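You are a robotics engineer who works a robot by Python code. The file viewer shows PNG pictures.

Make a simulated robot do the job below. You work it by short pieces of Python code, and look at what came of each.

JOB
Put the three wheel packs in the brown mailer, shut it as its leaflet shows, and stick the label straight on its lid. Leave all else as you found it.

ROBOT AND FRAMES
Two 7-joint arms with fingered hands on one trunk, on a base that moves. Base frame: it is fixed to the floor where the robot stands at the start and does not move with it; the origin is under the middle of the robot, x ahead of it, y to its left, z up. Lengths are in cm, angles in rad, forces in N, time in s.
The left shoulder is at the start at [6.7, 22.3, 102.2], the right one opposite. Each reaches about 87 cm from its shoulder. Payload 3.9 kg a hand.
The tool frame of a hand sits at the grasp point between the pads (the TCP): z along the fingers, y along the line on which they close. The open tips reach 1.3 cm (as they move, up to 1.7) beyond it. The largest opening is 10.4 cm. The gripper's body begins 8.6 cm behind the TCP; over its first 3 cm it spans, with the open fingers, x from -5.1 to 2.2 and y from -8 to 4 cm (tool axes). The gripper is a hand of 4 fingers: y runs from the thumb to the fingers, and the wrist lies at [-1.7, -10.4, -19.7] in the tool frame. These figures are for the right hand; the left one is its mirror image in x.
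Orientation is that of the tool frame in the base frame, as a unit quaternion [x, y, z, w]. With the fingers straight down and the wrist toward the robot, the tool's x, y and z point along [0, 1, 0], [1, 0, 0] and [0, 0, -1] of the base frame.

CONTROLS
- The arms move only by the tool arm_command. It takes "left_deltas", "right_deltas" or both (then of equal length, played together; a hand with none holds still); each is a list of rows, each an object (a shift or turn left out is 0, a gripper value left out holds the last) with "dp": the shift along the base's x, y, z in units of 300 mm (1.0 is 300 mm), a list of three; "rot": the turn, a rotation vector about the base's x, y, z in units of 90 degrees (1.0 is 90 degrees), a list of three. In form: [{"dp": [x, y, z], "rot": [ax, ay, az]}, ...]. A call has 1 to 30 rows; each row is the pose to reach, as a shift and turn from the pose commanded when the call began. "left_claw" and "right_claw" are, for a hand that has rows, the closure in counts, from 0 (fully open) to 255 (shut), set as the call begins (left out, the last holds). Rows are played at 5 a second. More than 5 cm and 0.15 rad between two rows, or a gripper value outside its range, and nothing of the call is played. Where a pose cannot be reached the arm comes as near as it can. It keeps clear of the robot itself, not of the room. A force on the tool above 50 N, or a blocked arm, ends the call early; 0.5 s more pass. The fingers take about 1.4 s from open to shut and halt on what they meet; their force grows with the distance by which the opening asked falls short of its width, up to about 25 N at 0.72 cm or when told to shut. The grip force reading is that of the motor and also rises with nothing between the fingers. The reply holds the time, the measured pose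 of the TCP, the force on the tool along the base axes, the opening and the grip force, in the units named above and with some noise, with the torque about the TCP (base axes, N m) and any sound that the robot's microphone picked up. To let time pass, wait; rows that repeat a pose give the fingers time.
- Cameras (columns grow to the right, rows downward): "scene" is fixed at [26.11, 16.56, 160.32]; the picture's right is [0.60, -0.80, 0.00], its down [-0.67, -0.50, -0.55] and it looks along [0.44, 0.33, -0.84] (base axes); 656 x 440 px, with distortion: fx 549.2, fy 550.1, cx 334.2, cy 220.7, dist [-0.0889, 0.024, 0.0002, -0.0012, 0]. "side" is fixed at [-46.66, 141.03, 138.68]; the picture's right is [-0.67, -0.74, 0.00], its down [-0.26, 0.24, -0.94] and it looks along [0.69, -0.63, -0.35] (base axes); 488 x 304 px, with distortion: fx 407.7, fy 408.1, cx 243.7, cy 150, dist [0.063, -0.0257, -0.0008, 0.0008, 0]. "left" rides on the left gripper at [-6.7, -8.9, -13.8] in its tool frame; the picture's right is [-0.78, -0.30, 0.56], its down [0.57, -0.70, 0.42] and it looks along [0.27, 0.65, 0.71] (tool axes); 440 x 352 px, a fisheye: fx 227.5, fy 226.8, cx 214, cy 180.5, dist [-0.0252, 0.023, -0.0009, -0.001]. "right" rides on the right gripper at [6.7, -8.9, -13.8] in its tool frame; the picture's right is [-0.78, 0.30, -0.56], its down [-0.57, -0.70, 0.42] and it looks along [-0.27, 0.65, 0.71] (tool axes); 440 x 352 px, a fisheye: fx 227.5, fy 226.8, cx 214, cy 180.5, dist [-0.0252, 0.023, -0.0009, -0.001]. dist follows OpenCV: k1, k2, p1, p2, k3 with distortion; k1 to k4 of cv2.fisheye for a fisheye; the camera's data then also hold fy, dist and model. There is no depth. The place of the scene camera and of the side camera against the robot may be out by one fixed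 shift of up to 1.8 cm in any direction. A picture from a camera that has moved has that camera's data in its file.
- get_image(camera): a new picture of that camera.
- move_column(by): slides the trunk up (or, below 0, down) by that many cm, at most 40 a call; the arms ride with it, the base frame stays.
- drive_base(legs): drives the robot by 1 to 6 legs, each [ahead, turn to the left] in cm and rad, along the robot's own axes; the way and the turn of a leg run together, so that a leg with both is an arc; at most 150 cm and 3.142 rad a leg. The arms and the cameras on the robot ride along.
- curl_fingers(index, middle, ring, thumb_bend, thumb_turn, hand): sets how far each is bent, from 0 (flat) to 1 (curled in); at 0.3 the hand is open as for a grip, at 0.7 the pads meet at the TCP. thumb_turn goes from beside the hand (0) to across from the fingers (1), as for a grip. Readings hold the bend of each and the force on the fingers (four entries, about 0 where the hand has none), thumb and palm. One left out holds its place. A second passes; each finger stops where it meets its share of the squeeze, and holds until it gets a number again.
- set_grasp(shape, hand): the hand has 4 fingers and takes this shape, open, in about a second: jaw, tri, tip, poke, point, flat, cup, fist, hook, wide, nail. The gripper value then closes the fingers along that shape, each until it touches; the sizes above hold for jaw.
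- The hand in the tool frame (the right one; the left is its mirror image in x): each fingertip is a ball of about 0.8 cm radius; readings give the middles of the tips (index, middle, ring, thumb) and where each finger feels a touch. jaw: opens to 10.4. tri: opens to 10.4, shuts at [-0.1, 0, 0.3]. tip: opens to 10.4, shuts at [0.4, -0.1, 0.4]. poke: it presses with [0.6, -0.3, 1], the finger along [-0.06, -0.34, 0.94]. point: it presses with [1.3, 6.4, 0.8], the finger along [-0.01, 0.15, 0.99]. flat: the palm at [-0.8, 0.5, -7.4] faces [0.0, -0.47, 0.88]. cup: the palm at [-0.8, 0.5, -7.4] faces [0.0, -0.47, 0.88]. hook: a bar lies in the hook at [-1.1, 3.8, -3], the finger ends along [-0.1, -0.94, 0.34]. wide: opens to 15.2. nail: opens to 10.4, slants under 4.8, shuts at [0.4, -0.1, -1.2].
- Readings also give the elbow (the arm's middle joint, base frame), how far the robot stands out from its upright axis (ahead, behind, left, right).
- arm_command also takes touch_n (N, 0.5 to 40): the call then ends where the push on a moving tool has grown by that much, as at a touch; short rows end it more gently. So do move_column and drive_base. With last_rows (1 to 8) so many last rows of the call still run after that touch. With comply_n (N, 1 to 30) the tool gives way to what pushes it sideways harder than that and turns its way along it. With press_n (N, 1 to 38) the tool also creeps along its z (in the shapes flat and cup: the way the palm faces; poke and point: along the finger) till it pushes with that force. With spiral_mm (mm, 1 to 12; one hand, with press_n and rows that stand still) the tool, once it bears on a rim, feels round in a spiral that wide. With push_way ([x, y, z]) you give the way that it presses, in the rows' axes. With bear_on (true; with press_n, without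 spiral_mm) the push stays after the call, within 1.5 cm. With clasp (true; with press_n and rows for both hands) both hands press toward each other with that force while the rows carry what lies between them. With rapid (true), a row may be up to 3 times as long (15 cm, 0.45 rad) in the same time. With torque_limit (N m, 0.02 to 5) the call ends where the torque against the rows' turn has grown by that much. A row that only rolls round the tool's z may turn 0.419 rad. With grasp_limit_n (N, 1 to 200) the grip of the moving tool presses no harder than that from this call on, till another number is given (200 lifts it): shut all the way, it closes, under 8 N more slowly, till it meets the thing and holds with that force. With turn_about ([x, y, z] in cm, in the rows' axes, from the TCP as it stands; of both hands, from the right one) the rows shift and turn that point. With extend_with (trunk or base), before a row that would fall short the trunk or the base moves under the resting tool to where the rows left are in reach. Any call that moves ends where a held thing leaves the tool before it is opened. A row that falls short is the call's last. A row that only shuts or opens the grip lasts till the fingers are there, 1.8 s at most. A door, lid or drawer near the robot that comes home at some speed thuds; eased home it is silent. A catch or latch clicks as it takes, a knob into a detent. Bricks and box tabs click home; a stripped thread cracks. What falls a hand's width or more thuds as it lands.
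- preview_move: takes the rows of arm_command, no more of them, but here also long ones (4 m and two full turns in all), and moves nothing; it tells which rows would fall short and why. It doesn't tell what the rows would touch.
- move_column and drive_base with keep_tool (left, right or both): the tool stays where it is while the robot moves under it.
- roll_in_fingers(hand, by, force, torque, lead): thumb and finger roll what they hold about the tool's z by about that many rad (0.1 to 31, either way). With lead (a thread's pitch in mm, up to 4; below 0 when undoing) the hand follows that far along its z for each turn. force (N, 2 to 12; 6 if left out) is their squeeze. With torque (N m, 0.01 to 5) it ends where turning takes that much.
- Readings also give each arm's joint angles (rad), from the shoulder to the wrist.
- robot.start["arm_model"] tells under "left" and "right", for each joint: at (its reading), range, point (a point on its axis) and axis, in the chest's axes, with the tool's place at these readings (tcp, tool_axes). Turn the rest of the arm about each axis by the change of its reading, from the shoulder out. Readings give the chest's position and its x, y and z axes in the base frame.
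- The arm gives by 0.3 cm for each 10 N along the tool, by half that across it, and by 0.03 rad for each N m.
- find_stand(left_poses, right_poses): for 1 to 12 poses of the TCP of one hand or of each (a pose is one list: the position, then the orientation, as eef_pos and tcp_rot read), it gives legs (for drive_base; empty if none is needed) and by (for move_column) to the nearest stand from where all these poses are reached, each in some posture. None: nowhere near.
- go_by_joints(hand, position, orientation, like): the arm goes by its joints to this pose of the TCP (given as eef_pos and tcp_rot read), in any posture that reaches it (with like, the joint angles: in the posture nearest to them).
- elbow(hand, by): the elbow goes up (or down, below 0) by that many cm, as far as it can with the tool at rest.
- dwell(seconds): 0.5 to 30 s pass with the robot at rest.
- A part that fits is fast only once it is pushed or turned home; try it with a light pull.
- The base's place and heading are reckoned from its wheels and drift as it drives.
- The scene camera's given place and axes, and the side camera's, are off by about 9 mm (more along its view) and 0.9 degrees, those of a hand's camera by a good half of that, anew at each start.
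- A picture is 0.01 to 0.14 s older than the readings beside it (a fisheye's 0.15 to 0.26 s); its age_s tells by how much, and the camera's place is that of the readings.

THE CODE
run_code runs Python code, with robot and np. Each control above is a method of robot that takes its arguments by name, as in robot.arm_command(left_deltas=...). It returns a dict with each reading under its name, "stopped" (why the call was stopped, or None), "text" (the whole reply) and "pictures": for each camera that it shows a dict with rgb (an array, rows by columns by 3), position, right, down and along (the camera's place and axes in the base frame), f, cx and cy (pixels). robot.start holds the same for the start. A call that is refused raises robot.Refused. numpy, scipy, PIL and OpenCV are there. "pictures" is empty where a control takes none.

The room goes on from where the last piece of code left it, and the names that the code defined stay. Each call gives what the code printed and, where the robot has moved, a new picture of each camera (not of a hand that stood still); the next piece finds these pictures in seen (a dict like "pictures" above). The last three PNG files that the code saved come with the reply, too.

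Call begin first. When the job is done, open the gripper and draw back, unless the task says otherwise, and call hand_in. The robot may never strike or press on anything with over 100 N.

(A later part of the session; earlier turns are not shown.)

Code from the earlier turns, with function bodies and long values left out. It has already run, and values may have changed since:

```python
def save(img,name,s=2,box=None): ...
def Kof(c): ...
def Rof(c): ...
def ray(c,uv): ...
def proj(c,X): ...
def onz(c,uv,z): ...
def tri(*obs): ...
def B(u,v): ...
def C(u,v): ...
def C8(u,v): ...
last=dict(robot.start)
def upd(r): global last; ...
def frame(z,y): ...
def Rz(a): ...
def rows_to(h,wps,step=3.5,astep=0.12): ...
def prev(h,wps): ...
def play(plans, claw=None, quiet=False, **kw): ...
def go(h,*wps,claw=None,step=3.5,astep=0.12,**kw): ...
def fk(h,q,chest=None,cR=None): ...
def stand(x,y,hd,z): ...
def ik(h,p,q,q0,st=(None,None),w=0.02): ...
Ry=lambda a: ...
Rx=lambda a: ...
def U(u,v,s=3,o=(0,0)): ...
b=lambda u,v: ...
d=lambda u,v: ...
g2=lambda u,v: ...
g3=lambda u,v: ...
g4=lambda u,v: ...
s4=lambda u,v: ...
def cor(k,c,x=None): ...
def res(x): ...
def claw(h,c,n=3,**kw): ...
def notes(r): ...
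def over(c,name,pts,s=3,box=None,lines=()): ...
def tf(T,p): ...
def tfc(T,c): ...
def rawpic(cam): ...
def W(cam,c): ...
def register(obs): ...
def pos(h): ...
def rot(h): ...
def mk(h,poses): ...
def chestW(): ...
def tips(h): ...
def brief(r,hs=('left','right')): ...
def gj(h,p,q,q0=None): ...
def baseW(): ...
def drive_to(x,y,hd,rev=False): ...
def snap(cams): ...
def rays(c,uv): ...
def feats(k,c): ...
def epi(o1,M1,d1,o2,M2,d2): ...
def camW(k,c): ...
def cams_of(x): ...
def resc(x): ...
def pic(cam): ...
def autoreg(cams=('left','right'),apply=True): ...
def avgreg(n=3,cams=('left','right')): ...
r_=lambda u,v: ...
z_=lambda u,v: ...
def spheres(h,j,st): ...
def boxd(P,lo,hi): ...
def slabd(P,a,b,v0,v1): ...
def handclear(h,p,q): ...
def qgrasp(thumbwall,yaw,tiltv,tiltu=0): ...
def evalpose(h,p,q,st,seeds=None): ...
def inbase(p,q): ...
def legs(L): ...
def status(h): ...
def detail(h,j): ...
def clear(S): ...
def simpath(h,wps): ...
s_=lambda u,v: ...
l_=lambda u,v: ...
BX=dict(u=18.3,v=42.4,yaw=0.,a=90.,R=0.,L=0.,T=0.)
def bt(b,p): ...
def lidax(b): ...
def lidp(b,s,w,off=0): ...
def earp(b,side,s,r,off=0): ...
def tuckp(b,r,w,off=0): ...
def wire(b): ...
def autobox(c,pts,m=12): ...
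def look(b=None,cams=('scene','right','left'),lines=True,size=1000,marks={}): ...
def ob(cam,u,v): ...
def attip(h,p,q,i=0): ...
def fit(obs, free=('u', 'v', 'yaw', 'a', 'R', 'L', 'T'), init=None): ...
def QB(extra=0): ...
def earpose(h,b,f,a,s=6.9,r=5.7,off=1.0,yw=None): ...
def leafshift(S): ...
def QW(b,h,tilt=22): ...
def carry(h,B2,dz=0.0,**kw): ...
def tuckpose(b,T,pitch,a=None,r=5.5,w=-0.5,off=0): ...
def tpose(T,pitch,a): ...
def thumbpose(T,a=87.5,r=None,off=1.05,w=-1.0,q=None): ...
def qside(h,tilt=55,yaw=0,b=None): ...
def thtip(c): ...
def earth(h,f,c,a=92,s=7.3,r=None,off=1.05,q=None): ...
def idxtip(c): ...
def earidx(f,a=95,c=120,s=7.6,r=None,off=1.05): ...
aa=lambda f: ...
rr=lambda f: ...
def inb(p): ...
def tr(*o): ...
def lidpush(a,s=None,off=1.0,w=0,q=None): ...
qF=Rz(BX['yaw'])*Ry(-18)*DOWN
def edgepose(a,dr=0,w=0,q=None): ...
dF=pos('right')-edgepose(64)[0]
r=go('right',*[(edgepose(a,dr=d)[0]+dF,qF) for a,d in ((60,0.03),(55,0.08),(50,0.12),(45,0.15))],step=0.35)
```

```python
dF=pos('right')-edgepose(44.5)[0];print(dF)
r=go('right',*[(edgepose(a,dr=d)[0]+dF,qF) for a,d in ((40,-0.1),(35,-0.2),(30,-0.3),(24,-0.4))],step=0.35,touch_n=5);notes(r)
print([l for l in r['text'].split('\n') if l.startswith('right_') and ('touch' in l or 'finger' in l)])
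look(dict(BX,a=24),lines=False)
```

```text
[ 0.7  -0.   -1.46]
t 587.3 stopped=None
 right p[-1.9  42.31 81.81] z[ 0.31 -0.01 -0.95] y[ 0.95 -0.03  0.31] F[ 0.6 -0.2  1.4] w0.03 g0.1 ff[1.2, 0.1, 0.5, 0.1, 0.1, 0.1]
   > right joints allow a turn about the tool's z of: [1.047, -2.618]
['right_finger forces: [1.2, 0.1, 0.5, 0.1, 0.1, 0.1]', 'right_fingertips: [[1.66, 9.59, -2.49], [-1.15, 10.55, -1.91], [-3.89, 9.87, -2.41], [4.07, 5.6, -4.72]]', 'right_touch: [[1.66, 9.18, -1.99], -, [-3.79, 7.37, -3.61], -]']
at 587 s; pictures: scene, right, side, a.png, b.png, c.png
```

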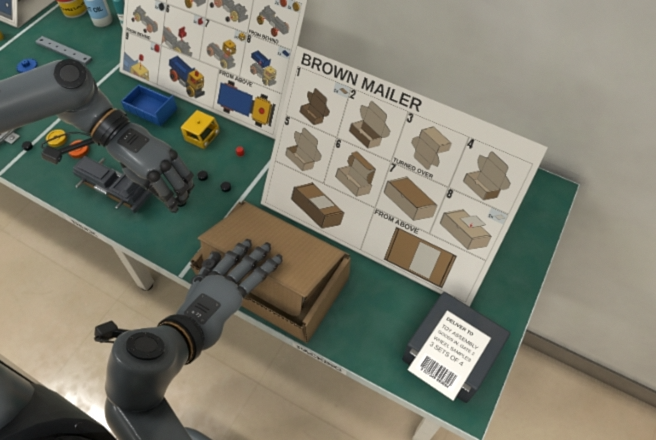

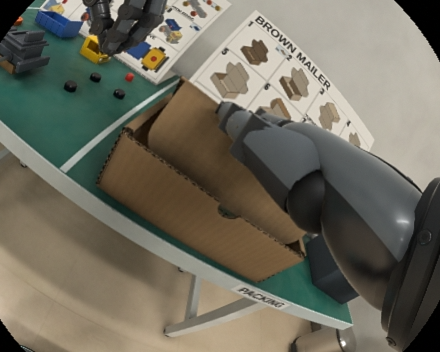

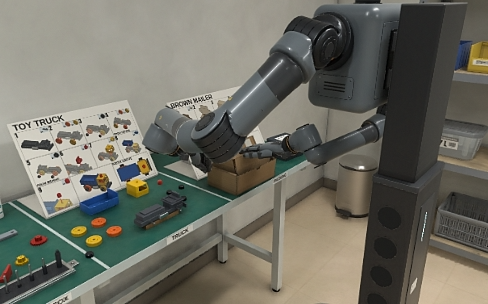

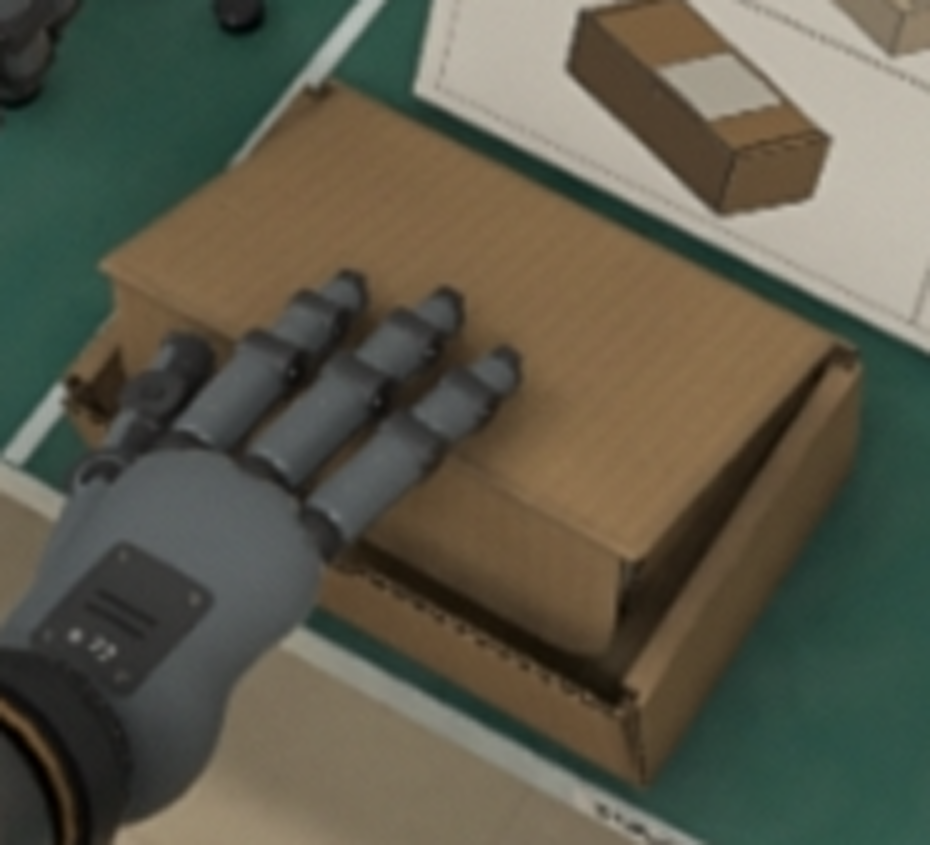

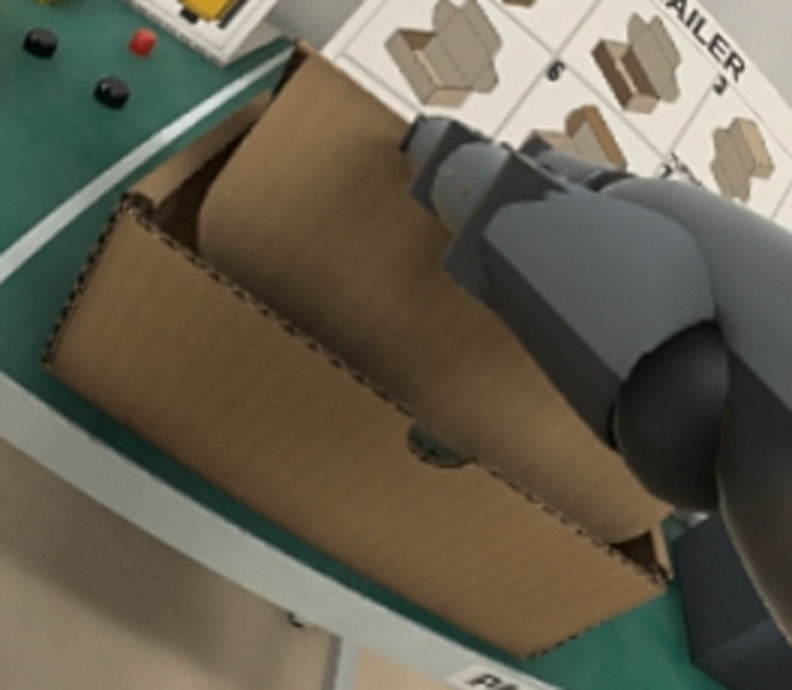

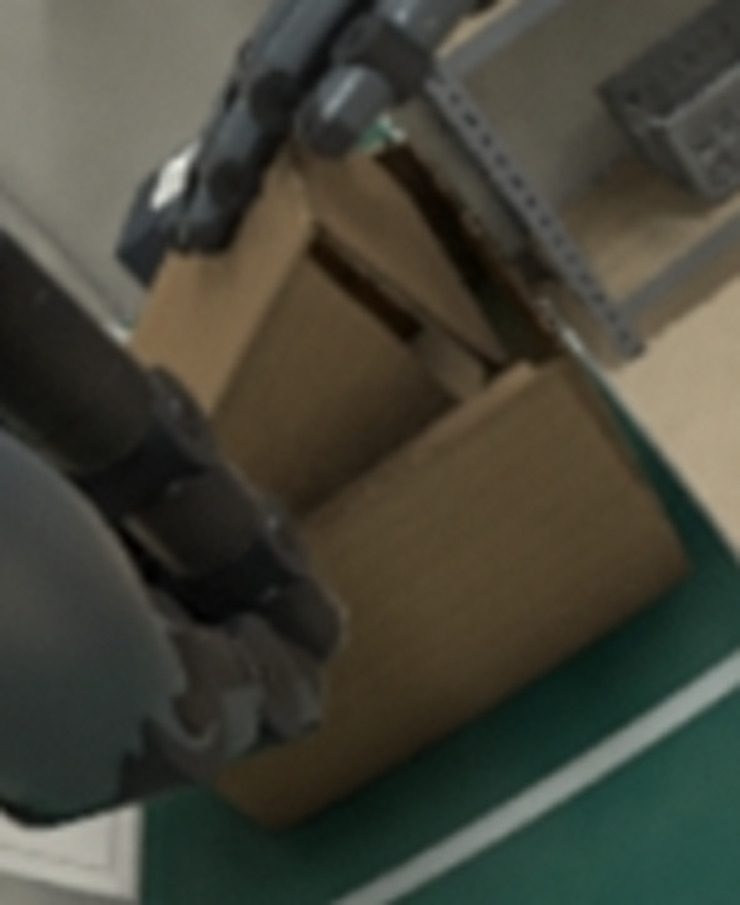

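```python
p=pos('right')
r=go('right',(p+[-0.6,0,-1.7],qF),(p+[-0.9,0,-3.2],qF),((p[0]-1.0,p[1],77.4),qF),step=0.25,touch_n=5);notes(r)
print([l for l in r['text'].split('\n') if l.startswith('right_') and ('touch' in l or 'finger' in l)]);print(tips('right').round(2))
look(dict(BX,a=0),lines=False)
```

```text
t 591.8 stopped=None
 right p[-2.82 42.31 77.72] z[ 0.31 -0.01 -0.95] y[ 0.95 -0.03  0.31] F[ 0.9 -1.   3.9] w9.60 g0.1 ff[0.1, 1.6, 2.2, 0.1, 0.0, 0.0]
   > right joints allow a turn about the tool's z of: [1.047, -2.618]
['right_finger forces: [0.1, 1.6, 2.2, 0.1, 0.0, 0.0]', 'right_fingertips: [[1.77, 9.53, -2.42], [-1.13, 10.53, -1.92], [-3.8, 9.49, -2.12], [4.07, 5.6, -4.72]]', 'right_touch: [-, [-1.06, 10.34, -1.3], [-3.85, 9.46, -1.64], -]']
[[ 5.53 43.81 82.99]
 [ 6.54 40.88 82.84]
 [ 5.4  38.24 82.72]
 [ 1.16 46.27 83.94]]
at 592 s; pictures: scene, right, side, a.png, b.png, c.png
```

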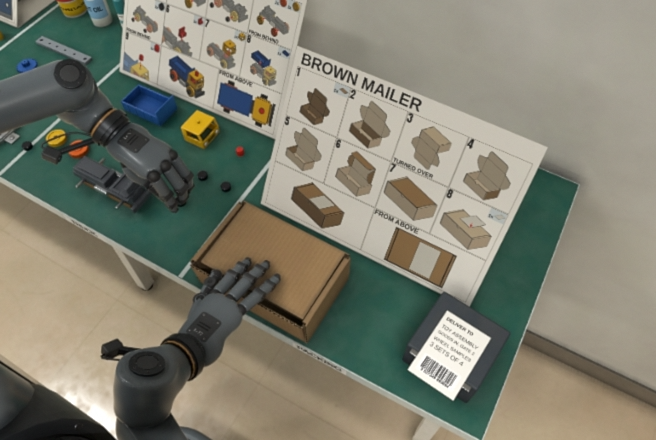

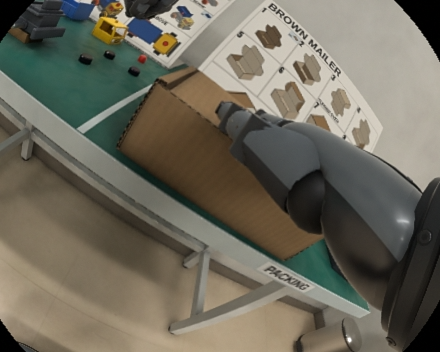

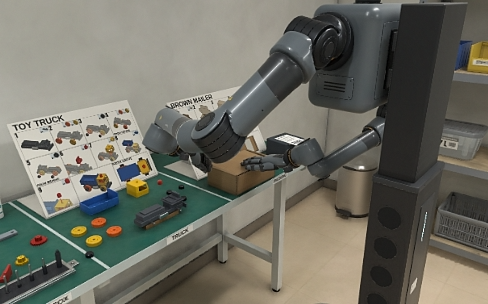

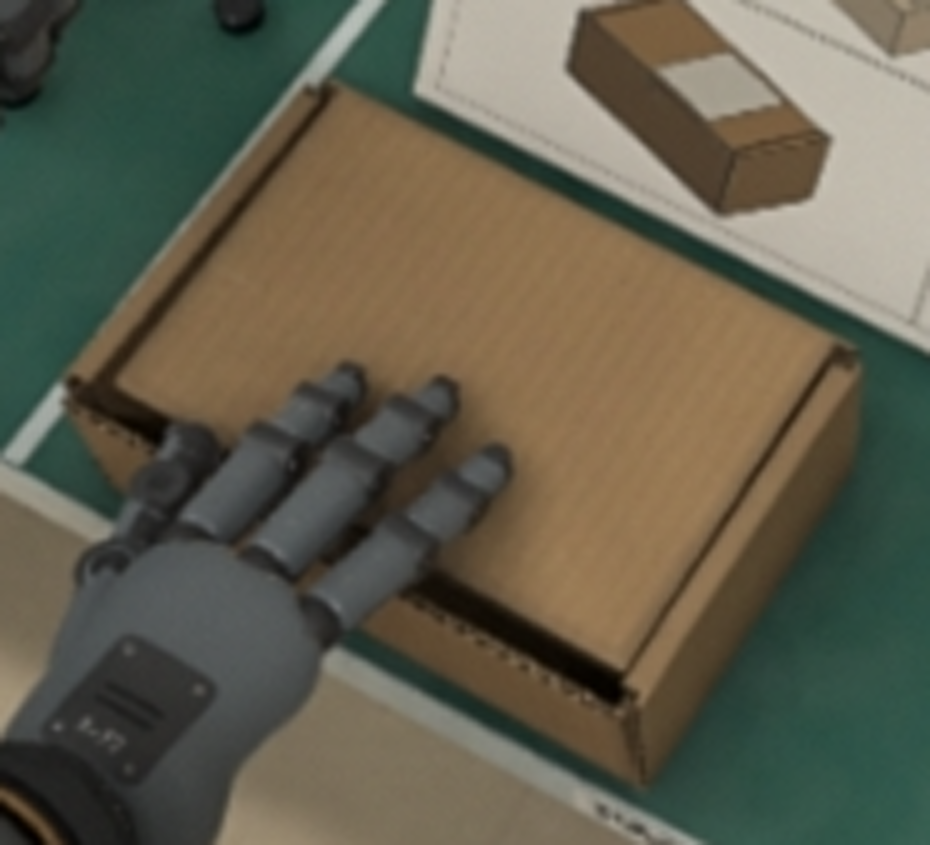

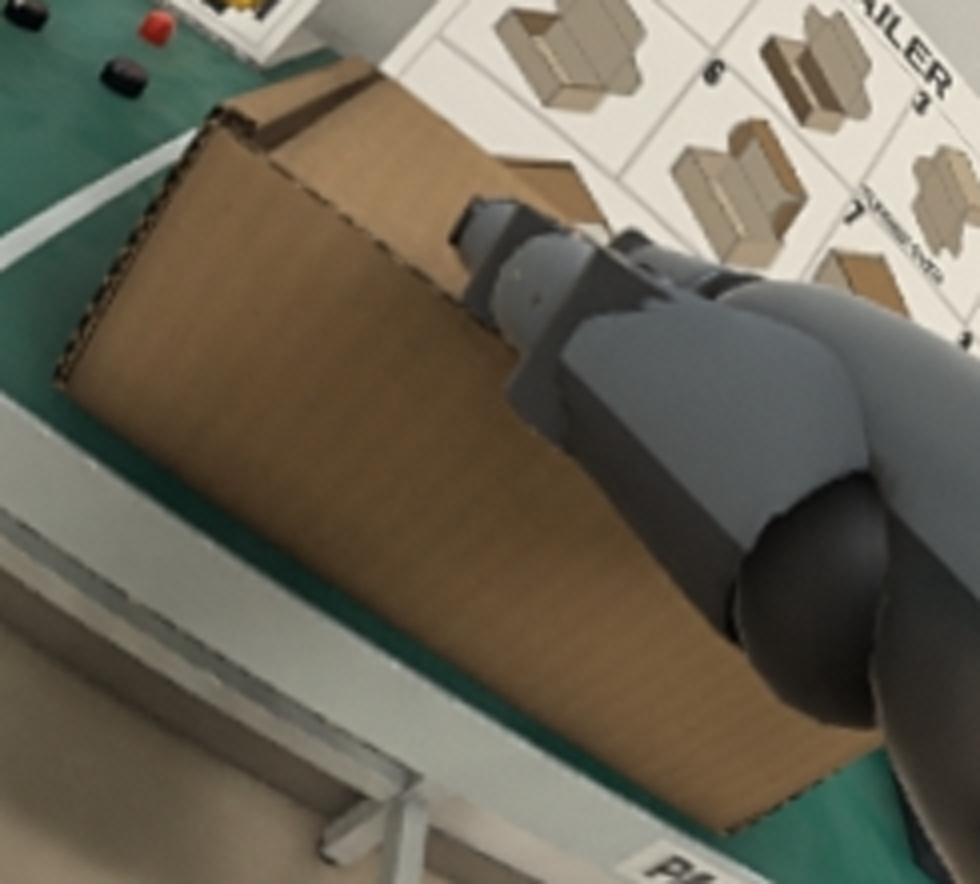

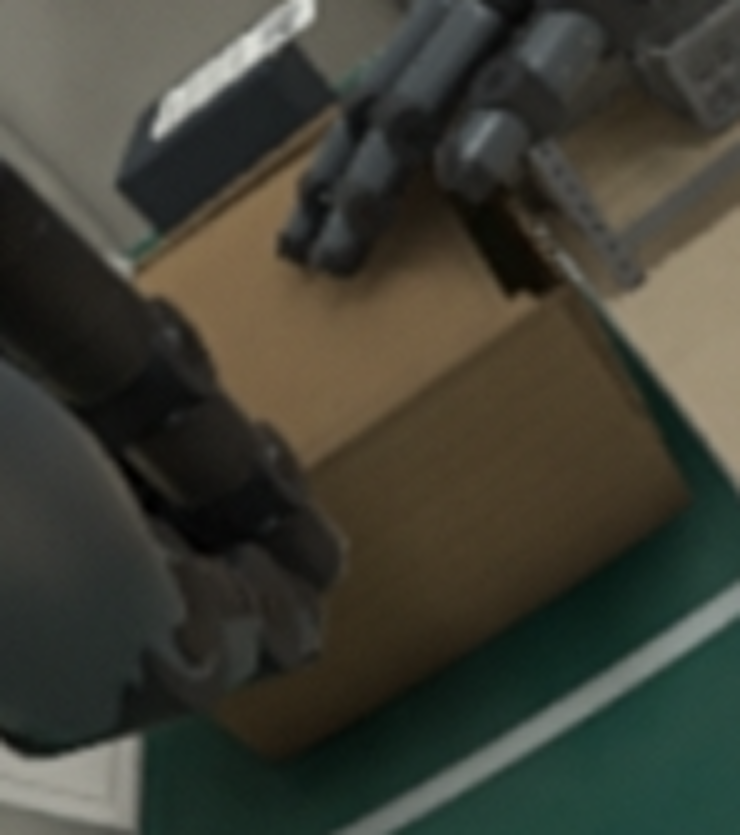

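```python
for k in range(3):
    r=upd(robot.dwell(seconds=5));brief(r,['right'])
p=pos('right')
r=go('right',(p+[0,0,0.7],qF),step=0.2);r=upd(robot.dwell(seconds=1));brief(r,['right'])
r=go('right',(p+[0.1,0,2.0],qF),step=0.2);notes(r);r=upd(robot.dwell(seconds=1));brief(r,['right'])
look(dict(BX,a=0),lines=False)
```

```text
t 596.8 stopped=None
 right p[-2.68 42.3  77.47] z[ 0.31 -0.01 -0.95] y[ 0.95 -0.03  0.31] F[ 0.9 -1.3  3.7] w9.60 g0.0 ff[0.0, 3.3, 0.0, 0.0, 0.1, 0.0]
t 601.8 stopped=None
 right p[-2.67 42.31 77.48] z[ 0.31 -0.01 -0.95] y[ 0.95 -0.03  0.31] F[ 1.3 -0.7  2.8] w9.60 g0.1 ff[0.0, 3.3, 0.0, 0.1, 0.1, 0.0]
t 606.8 stopped=None
 right p[-2.85 42.45 77.68] z[ 0.32 -0.01 -0.95] y[ 0.95 -0.03  0.32] F[-1.2  0.5  4.3] w9.60 g0.1 ff[0.0, 3.4, 0.1, 0.0, 0.1, 0.0]
t 608.1 stopped=None
 right p[-2.78 42.3  78.12] z[ 0.3  -0.01 -0.95] y[ 0.95 -0.03  0.3 ] F[0.3 0.1 2.1] w9.60 g0.0 ff[0.0, 0.7, 0.0, 0.0, 0.0, 0.0]
t 609.3 stopped=None
 right p[-2.77 42.32 78.15] z[ 0.3  -0.   -0.95] y[ 0.95 -0.03  0.3 ] F[-0.5  1.   0.4] w9.60 g0.1 ff[0.1, 0.5, 0.1, 0.0, 0.0, 0.0]
t 611.3 stopped=None
 right p[-2.84 42.5  79.51] z[ 0.31 -0.01 -0.95] y[ 0.95 -0.03  0.31] F[-0.5 -0.   0.3] w9.60 g0.0 ff[0.1, 0.2, 0.0, 0.0, 0.0, 0.0]
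   > right joints allow a turn about the tool's z of: [1.047, -2.618]
t 612.3 stopped=None
 right p[-2.83 42.5  79.5 ] z[ 0.31 -0.01 -0.95] y[ 0.95 -0.03  0.31] F[0.3 0.1 0.5] w9.60 g0.2 ff[0.2, 0.0, 0.0, 0.0, 0.0, 0.0]
at 612 s; pictures: scene, right, side, a.png, b.png, c.png
```

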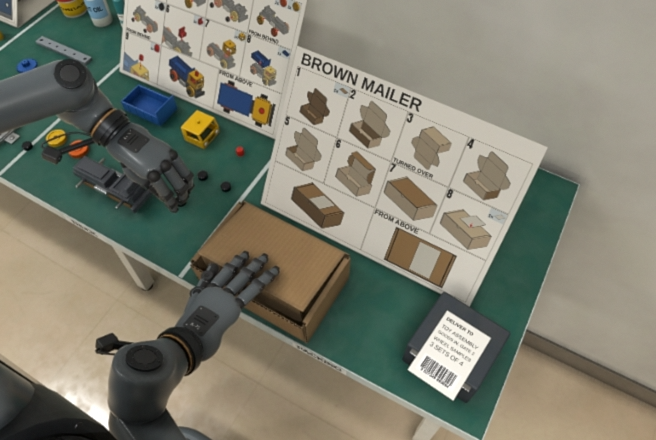

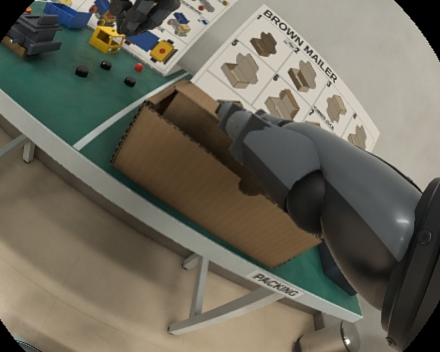

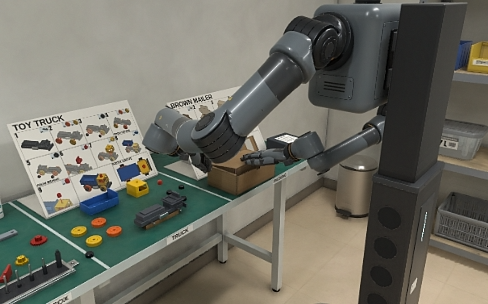

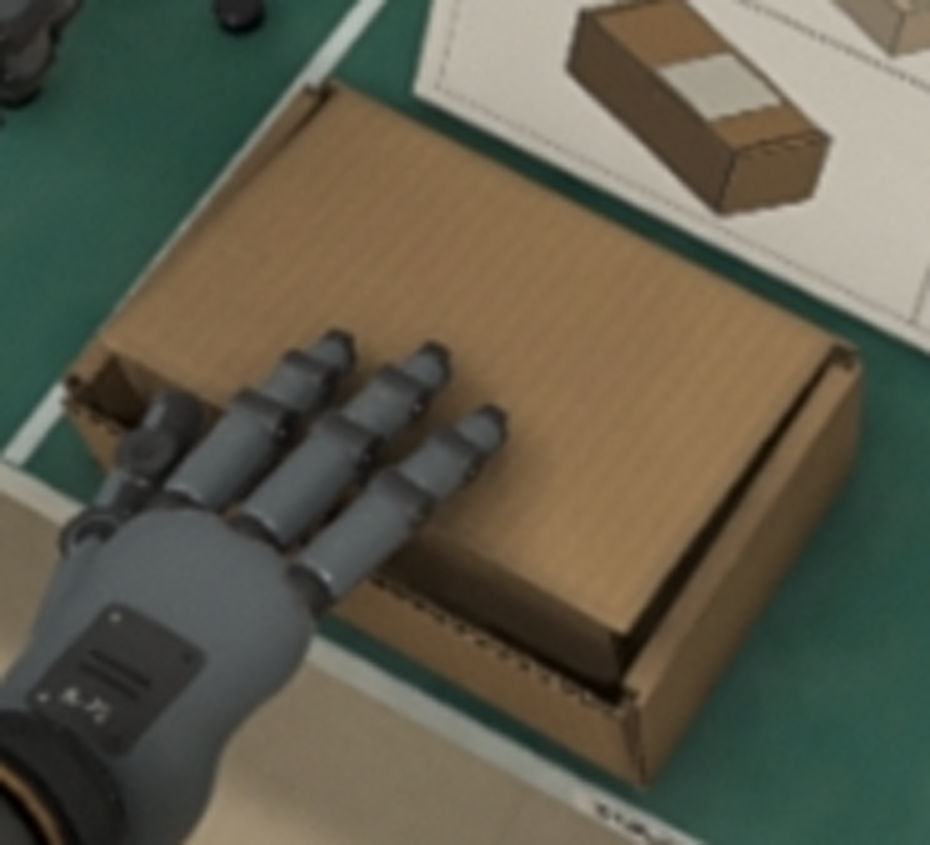

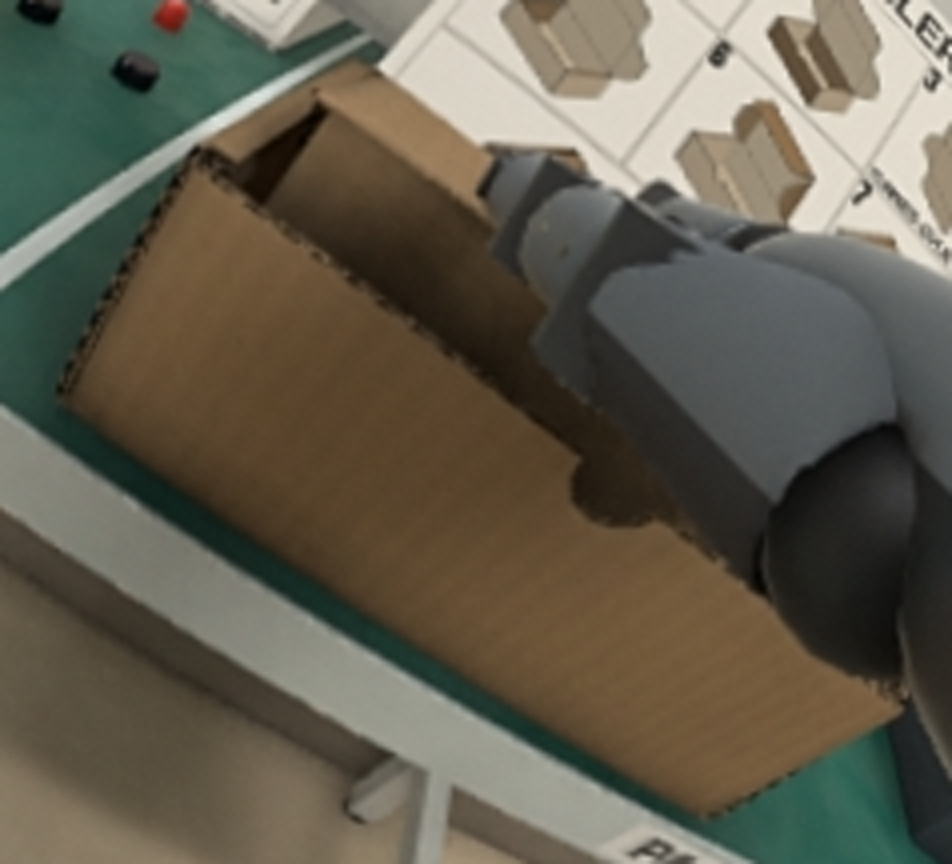

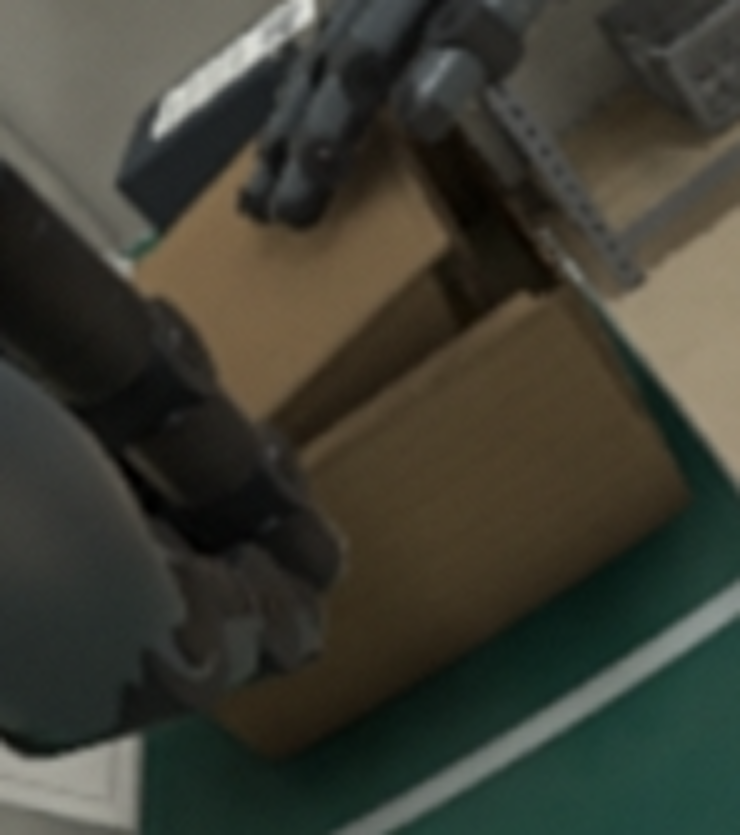

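```python
p=pos('right')
r=go('right',(p+[0.5,0,4.0],qF),step=0.4);r=upd(robot.dwell(seconds=1));brief(r,['right'])
look(dict(BX,a=12,u=15.35),lines=True)
```

```text
t 614.8 stopped=None
 right p[-2.39 42.52 83.54] z[ 0.3  -0.01 -0.95] y[ 0.95 -0.03  0.3 ] F[-0.2  0.6  0.1] w9.60 g0.1 ff[0.2, 0.0, 0.0, 0.1, 0.0, 0.0]
t 615.8 stopped=None
 right p[-2.4  42.54 83.54] z[ 0.3  -0.01 -0.95] y[ 0.95 -0.03  0.3 ] F[-0.4 -0.1 -0.4] w9.60 g0.1 ff[0.0, 0.0, 0.1, 0.0, 0.0, 0.1]
at 616 s; pictures: scene, right, side, a.png, b.png, c.png
```

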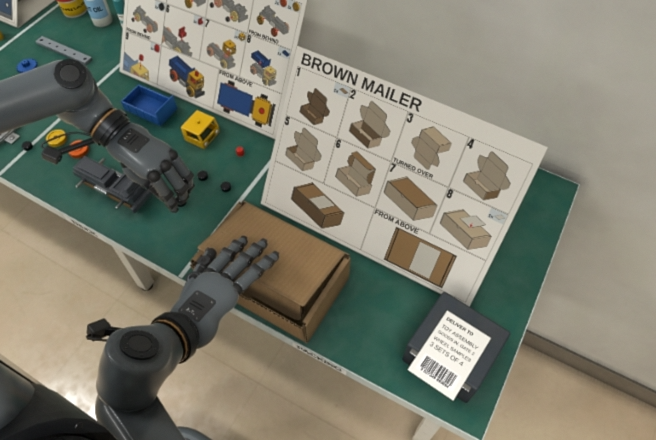

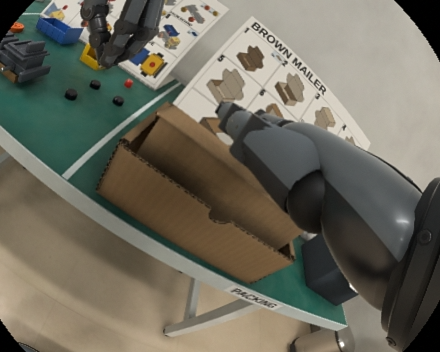

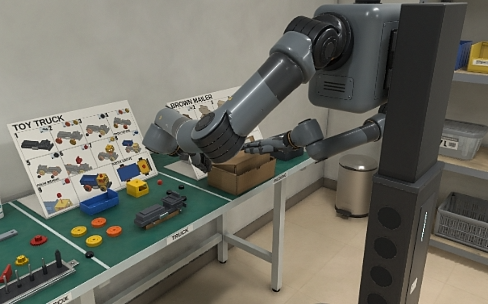

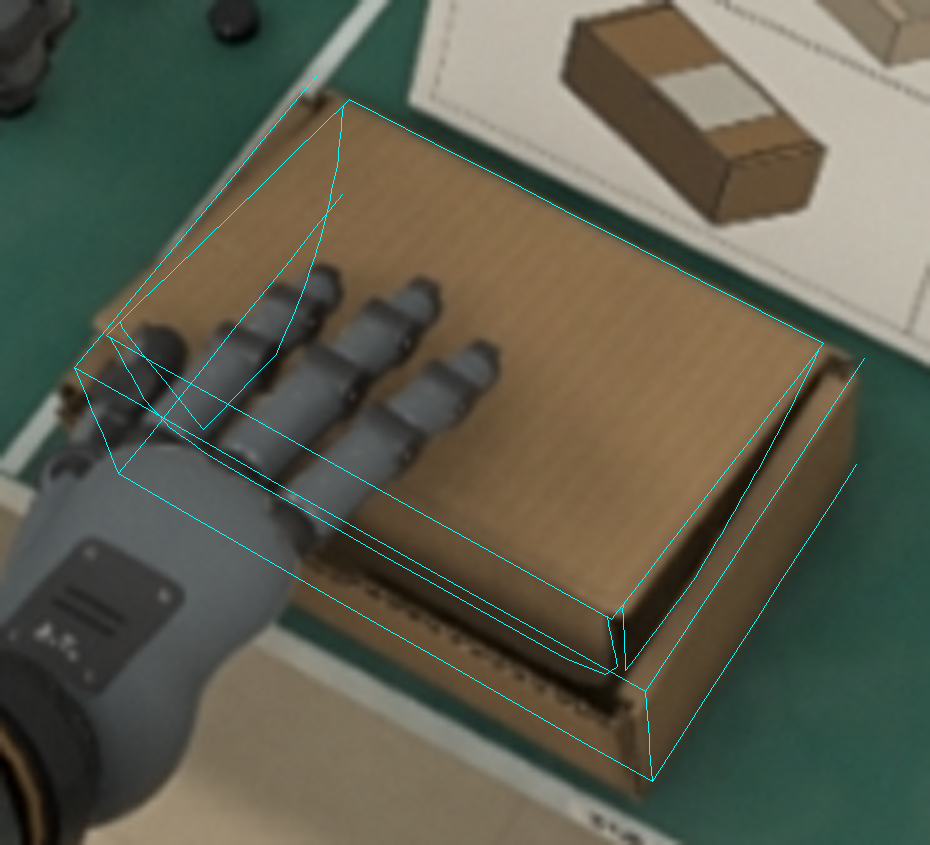

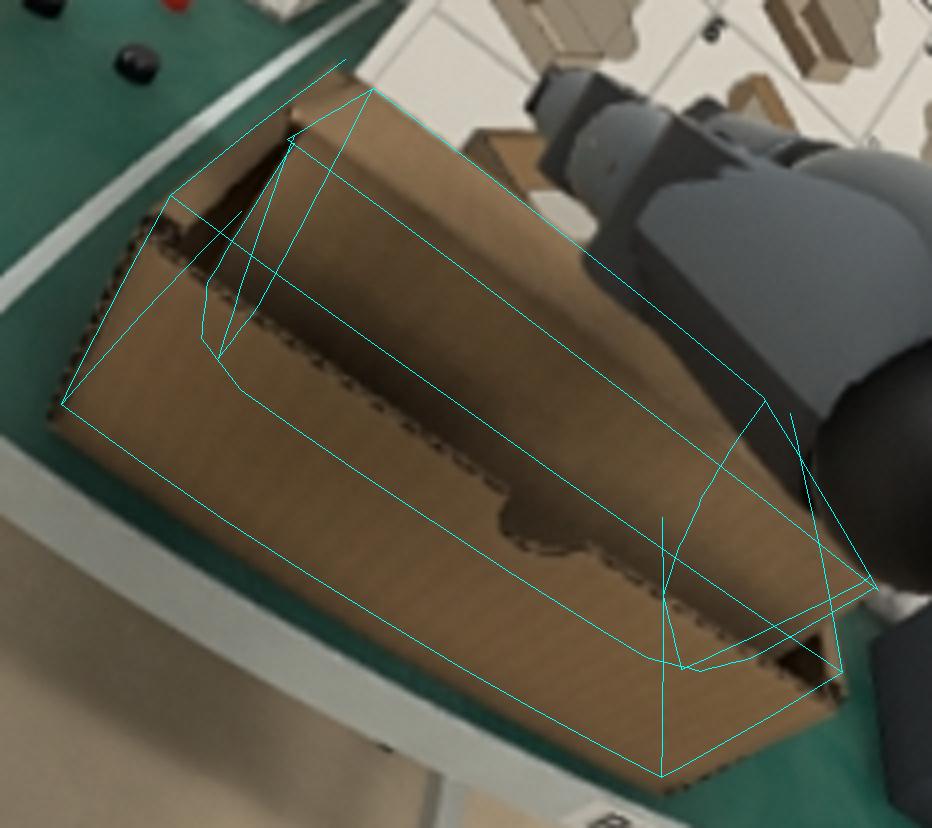

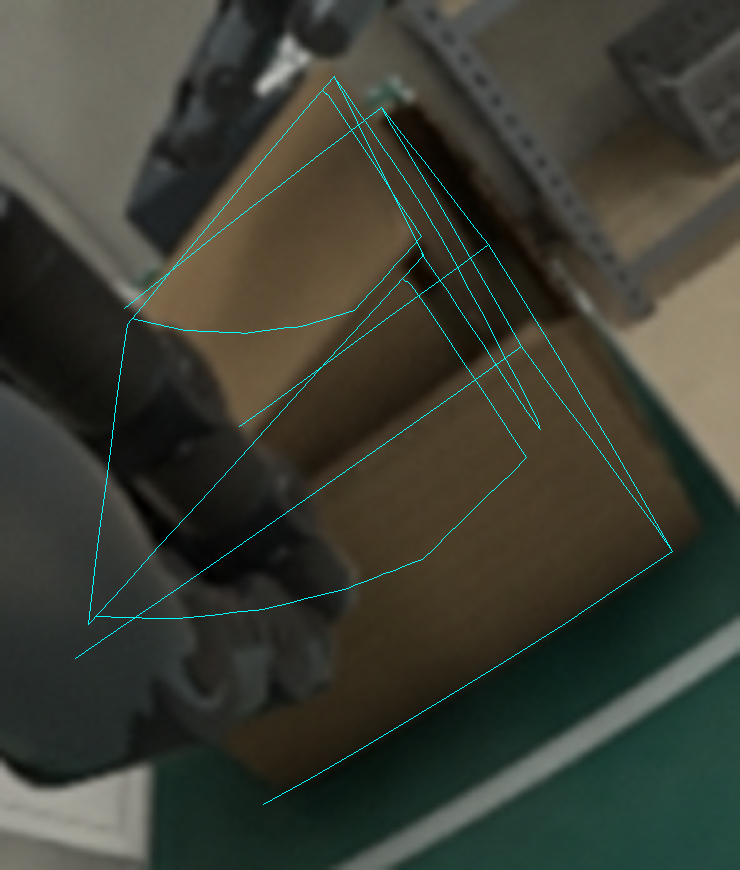

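```python
r=go('right',((-2.5,42.4,80.5),qF),step=1.0);r=go('right',((-2.85,42.35,77.4),qF),step=0.3,touch_n=6);notes(r)
for k in range(2):
    r=upd(robot.dwell(seconds=30));brief(r,['right'])
p=pos('right')
r=go('right',(p+[0,0,0.7],qF),step=0.2);r=upd(robot.dwell(seconds=1));brief(r,['right'])
r=go('right',((-2.4,42.5,83.5),qF),step=0.4);notes(r);r=upd(robot.dwell(seconds=1))
look(dict(BX,a=12,u=15.35),lines=True)
```

```text
t 617.1 stopped=None
 right p[-2.51 42.34 80.59] z[ 0.31 -0.02 -0.95] y[ 0.95 -0.02  0.31] F[ 0.7 -0.6 -0.3] w9.60 g0.1 ff[0.0, 0.1, 0.0, 0.1, 0.0, 0.0]
t 620.3 stopped=None
 right p[-2.77 42.27 77.54] z[ 0.32 -0.01 -0.95] y[ 0.95 -0.03  0.32] F[-0.4  0.6  2. ] w9.60 g0.0 ff[0.1, 1.9, 0.1, 0.0, 0.0, 0.0]
   > right joints allow a turn about the tool's z of: [1.047, -2.618]
t 650.3 stopped=None
 right p[-2.86 42.31 77.54] z[ 0.32 -0.01 -0.95] y[ 0.95 -0.03  0.32] F[ 0.  -0.7  2.7] w9.60 g0.0 ff[0.1, 2.5, 0.0, 0.0, 0.0, 0.0]
t 680.3 stopped=None
 right p[-2.78 42.4  77.64] z[ 0.33 -0.01 -0.95] y[ 0.94 -0.03  0.33] F[-1.2 -0.2  5. ] w9.60 g0.0 ff[0.1, 4.9, 0.1, 0.1, 0.0, 0.1]
t 681.6 stopped=None
 right p[-2.81 42.55 78.15] z[ 0.29 -0.01 -0.96] y[ 0.96 -0.03  0.29] F[-0.7  0.6  0.5] w9.60 g0.1 ff[0.5, 0.1, 0.1, 0.0, 0.0, 0.0]
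t 682.6 stopped=None
 right p[-2.83 42.55 78.16] z[ 0.29 -0.01 -0.96] y[ 0.96 -0.03  0.29] F[-0.1  0.3  0.2] w9.60 g0.0 ff[0.1, 1.0, 0.0, 0.1, 0.0, 0.0]
t 685.7 stopped=None
 right p[-2.3  42.4  83.38] z[ 0.31 -0.01 -0.95] y[ 0.95 -0.02  0.31] F[-0.  -0.3  0. ] w9.60 g0.0 ff[0.0, 0.0, 0.0, 0.0, 0.0, 0.0]
   > right joints allow a turn about the tool's z of: [1.047, -2.618]
at 687 s; pictures: scene, side, a.png, b.png, c.png
```

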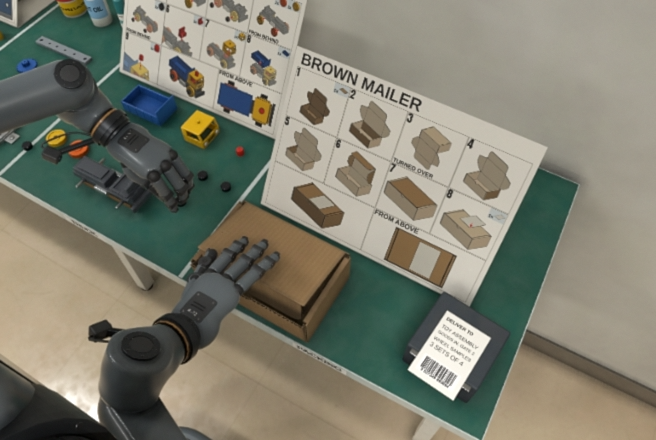

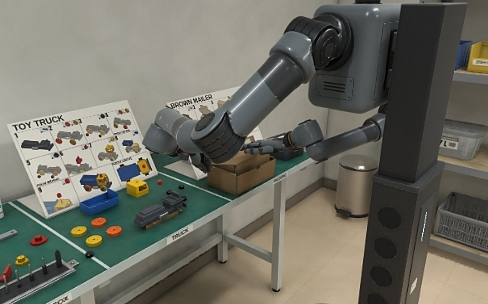

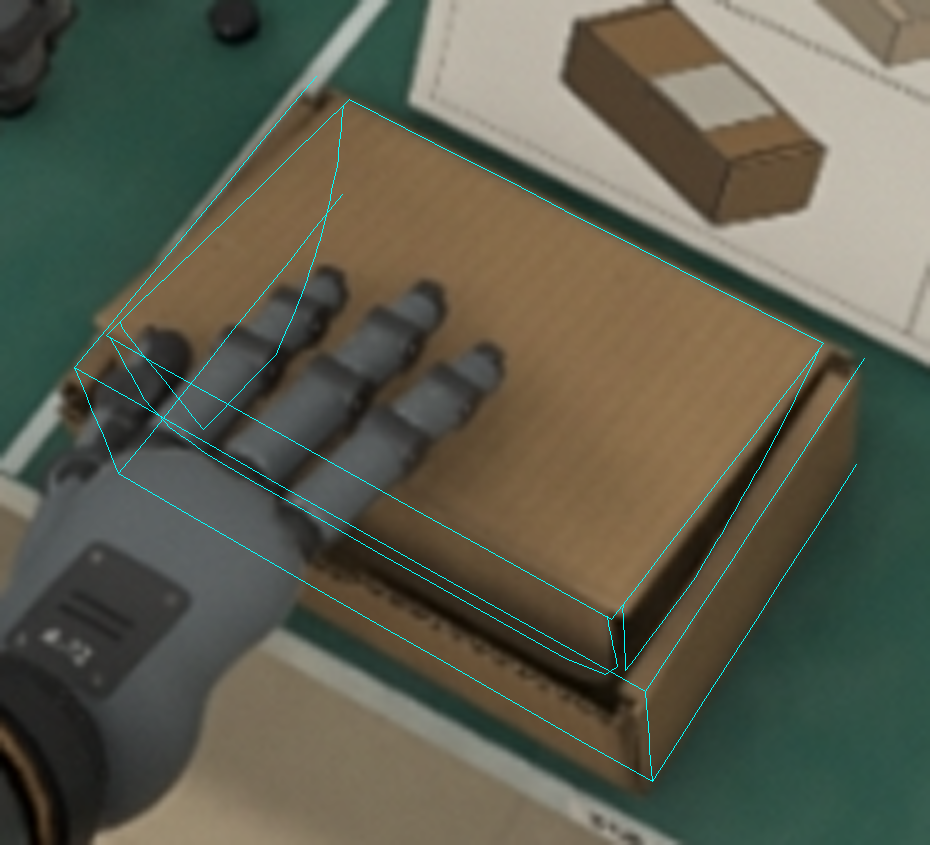

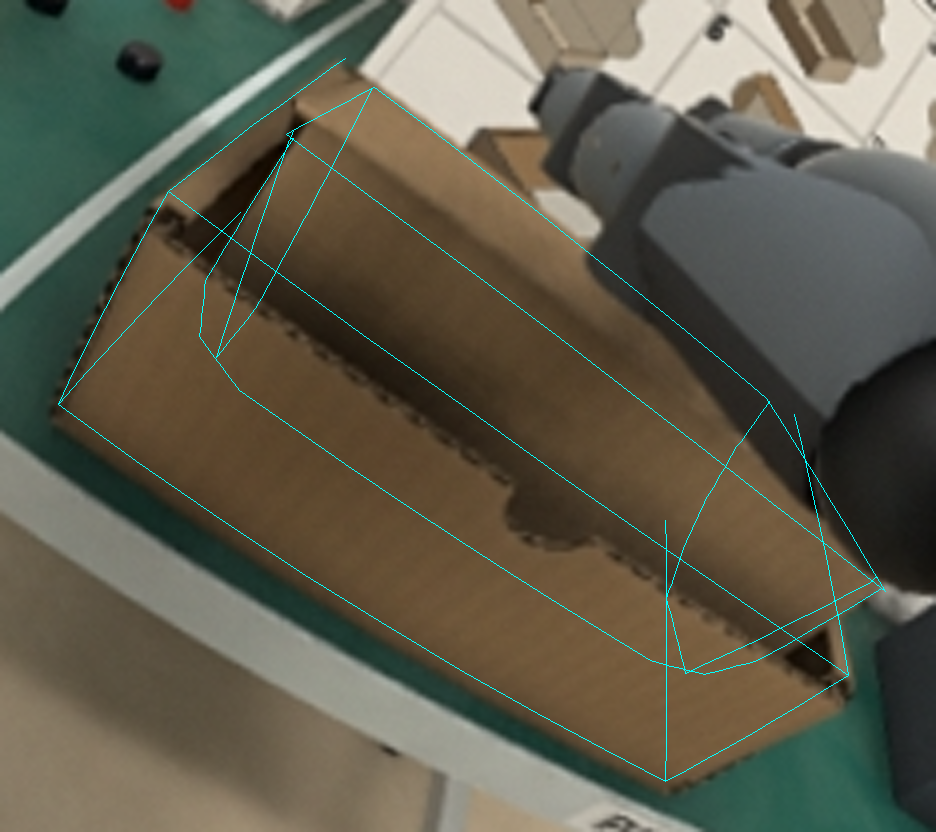

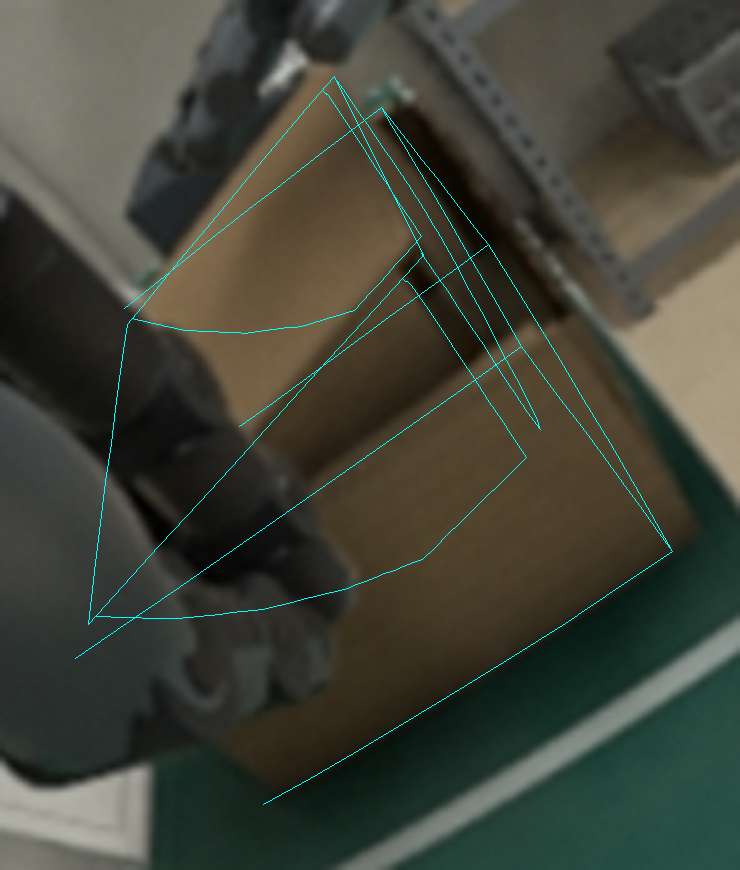

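```python
BX.update(u=15.2,a=13)
qL=qside('left')
r=go('left',((8.5,63,89),qL));notes(r)
r=upd(robot.set_grasp(shape='wide',hand='left'));brief(r,['left']);print(last['left_fingertips'],tips('left').round(1))
r=go('left',((8.3,55,83.5),qL),step=1.5);notes(r);status('left');print(tips('left').round(1))
look(BX,lines=False)
```

```text
t 690.0 stopped=None
 left p[ 8.67 62.96 89.09] z[-0.02 -0.82 -0.58] y[ 1.   -0.03 -0.  ] F[-0.1  0.   0.4] w0.00 g15.1 ff[0.0, 0.0, 0.0, 0.0, 0.0, 0.1]
   > left joints allow a turn about the tool's z of: [3.142, 0.0]
t 690.9 stopped=None
 left p[ 8.65 62.95 89.13] z[-0.03 -0.82 -0.58] y[ 1.   -0.03  0.  ] F[-0.4  0.3 -0.4] w14.35 g0.0 ff[0.0, 0.1, 0.0, 0.1, 0.1, 0.0]
[[-1.5, 7.97, -1.17], [1.05, 8.2, -1.21], [3.62, 7.65, -1.25], [0.03, -7.97, -1.08]] [[16.6 62.8 91. ]
 [16.9 64.3 89. ]
 [16.4 65.8 86.9]
 [ 0.7 64.1 89.7]]
t 693.0 stopped=None
 left p[ 8.28 55.   83.35] z[-0.03 -0.82 -0.57] y[ 1.   -0.03 -0.01] F[-0.2  0.5 -0.1] w15.18 g0.1 ff[0.0, 0.1, 0.2, 0.1, 0.1, 0.1]
   > left joints allow a turn about the tool's z of: [0.0, 0.0]
left j [ 0.35  1.18 -1.11  1.92  1.97  0.07  0.14] elbow [-21.  90. 116.] {'wall': 42.2, 'leaf': 10.0, 'strut': 22.5, 'leaf2': 23.5, 'table': 6.3, 'lid': 3.1, 'printer': 38.9} chest z 128.1
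[[16.6 54.9 85.3]
 [16.7 56.5 83.1]
 [16.6 58.2 81.2]
 [-0.  56.4 84.2]]
at 693 s; pictures: scene, left, side, a.png, b.png, c.png
```

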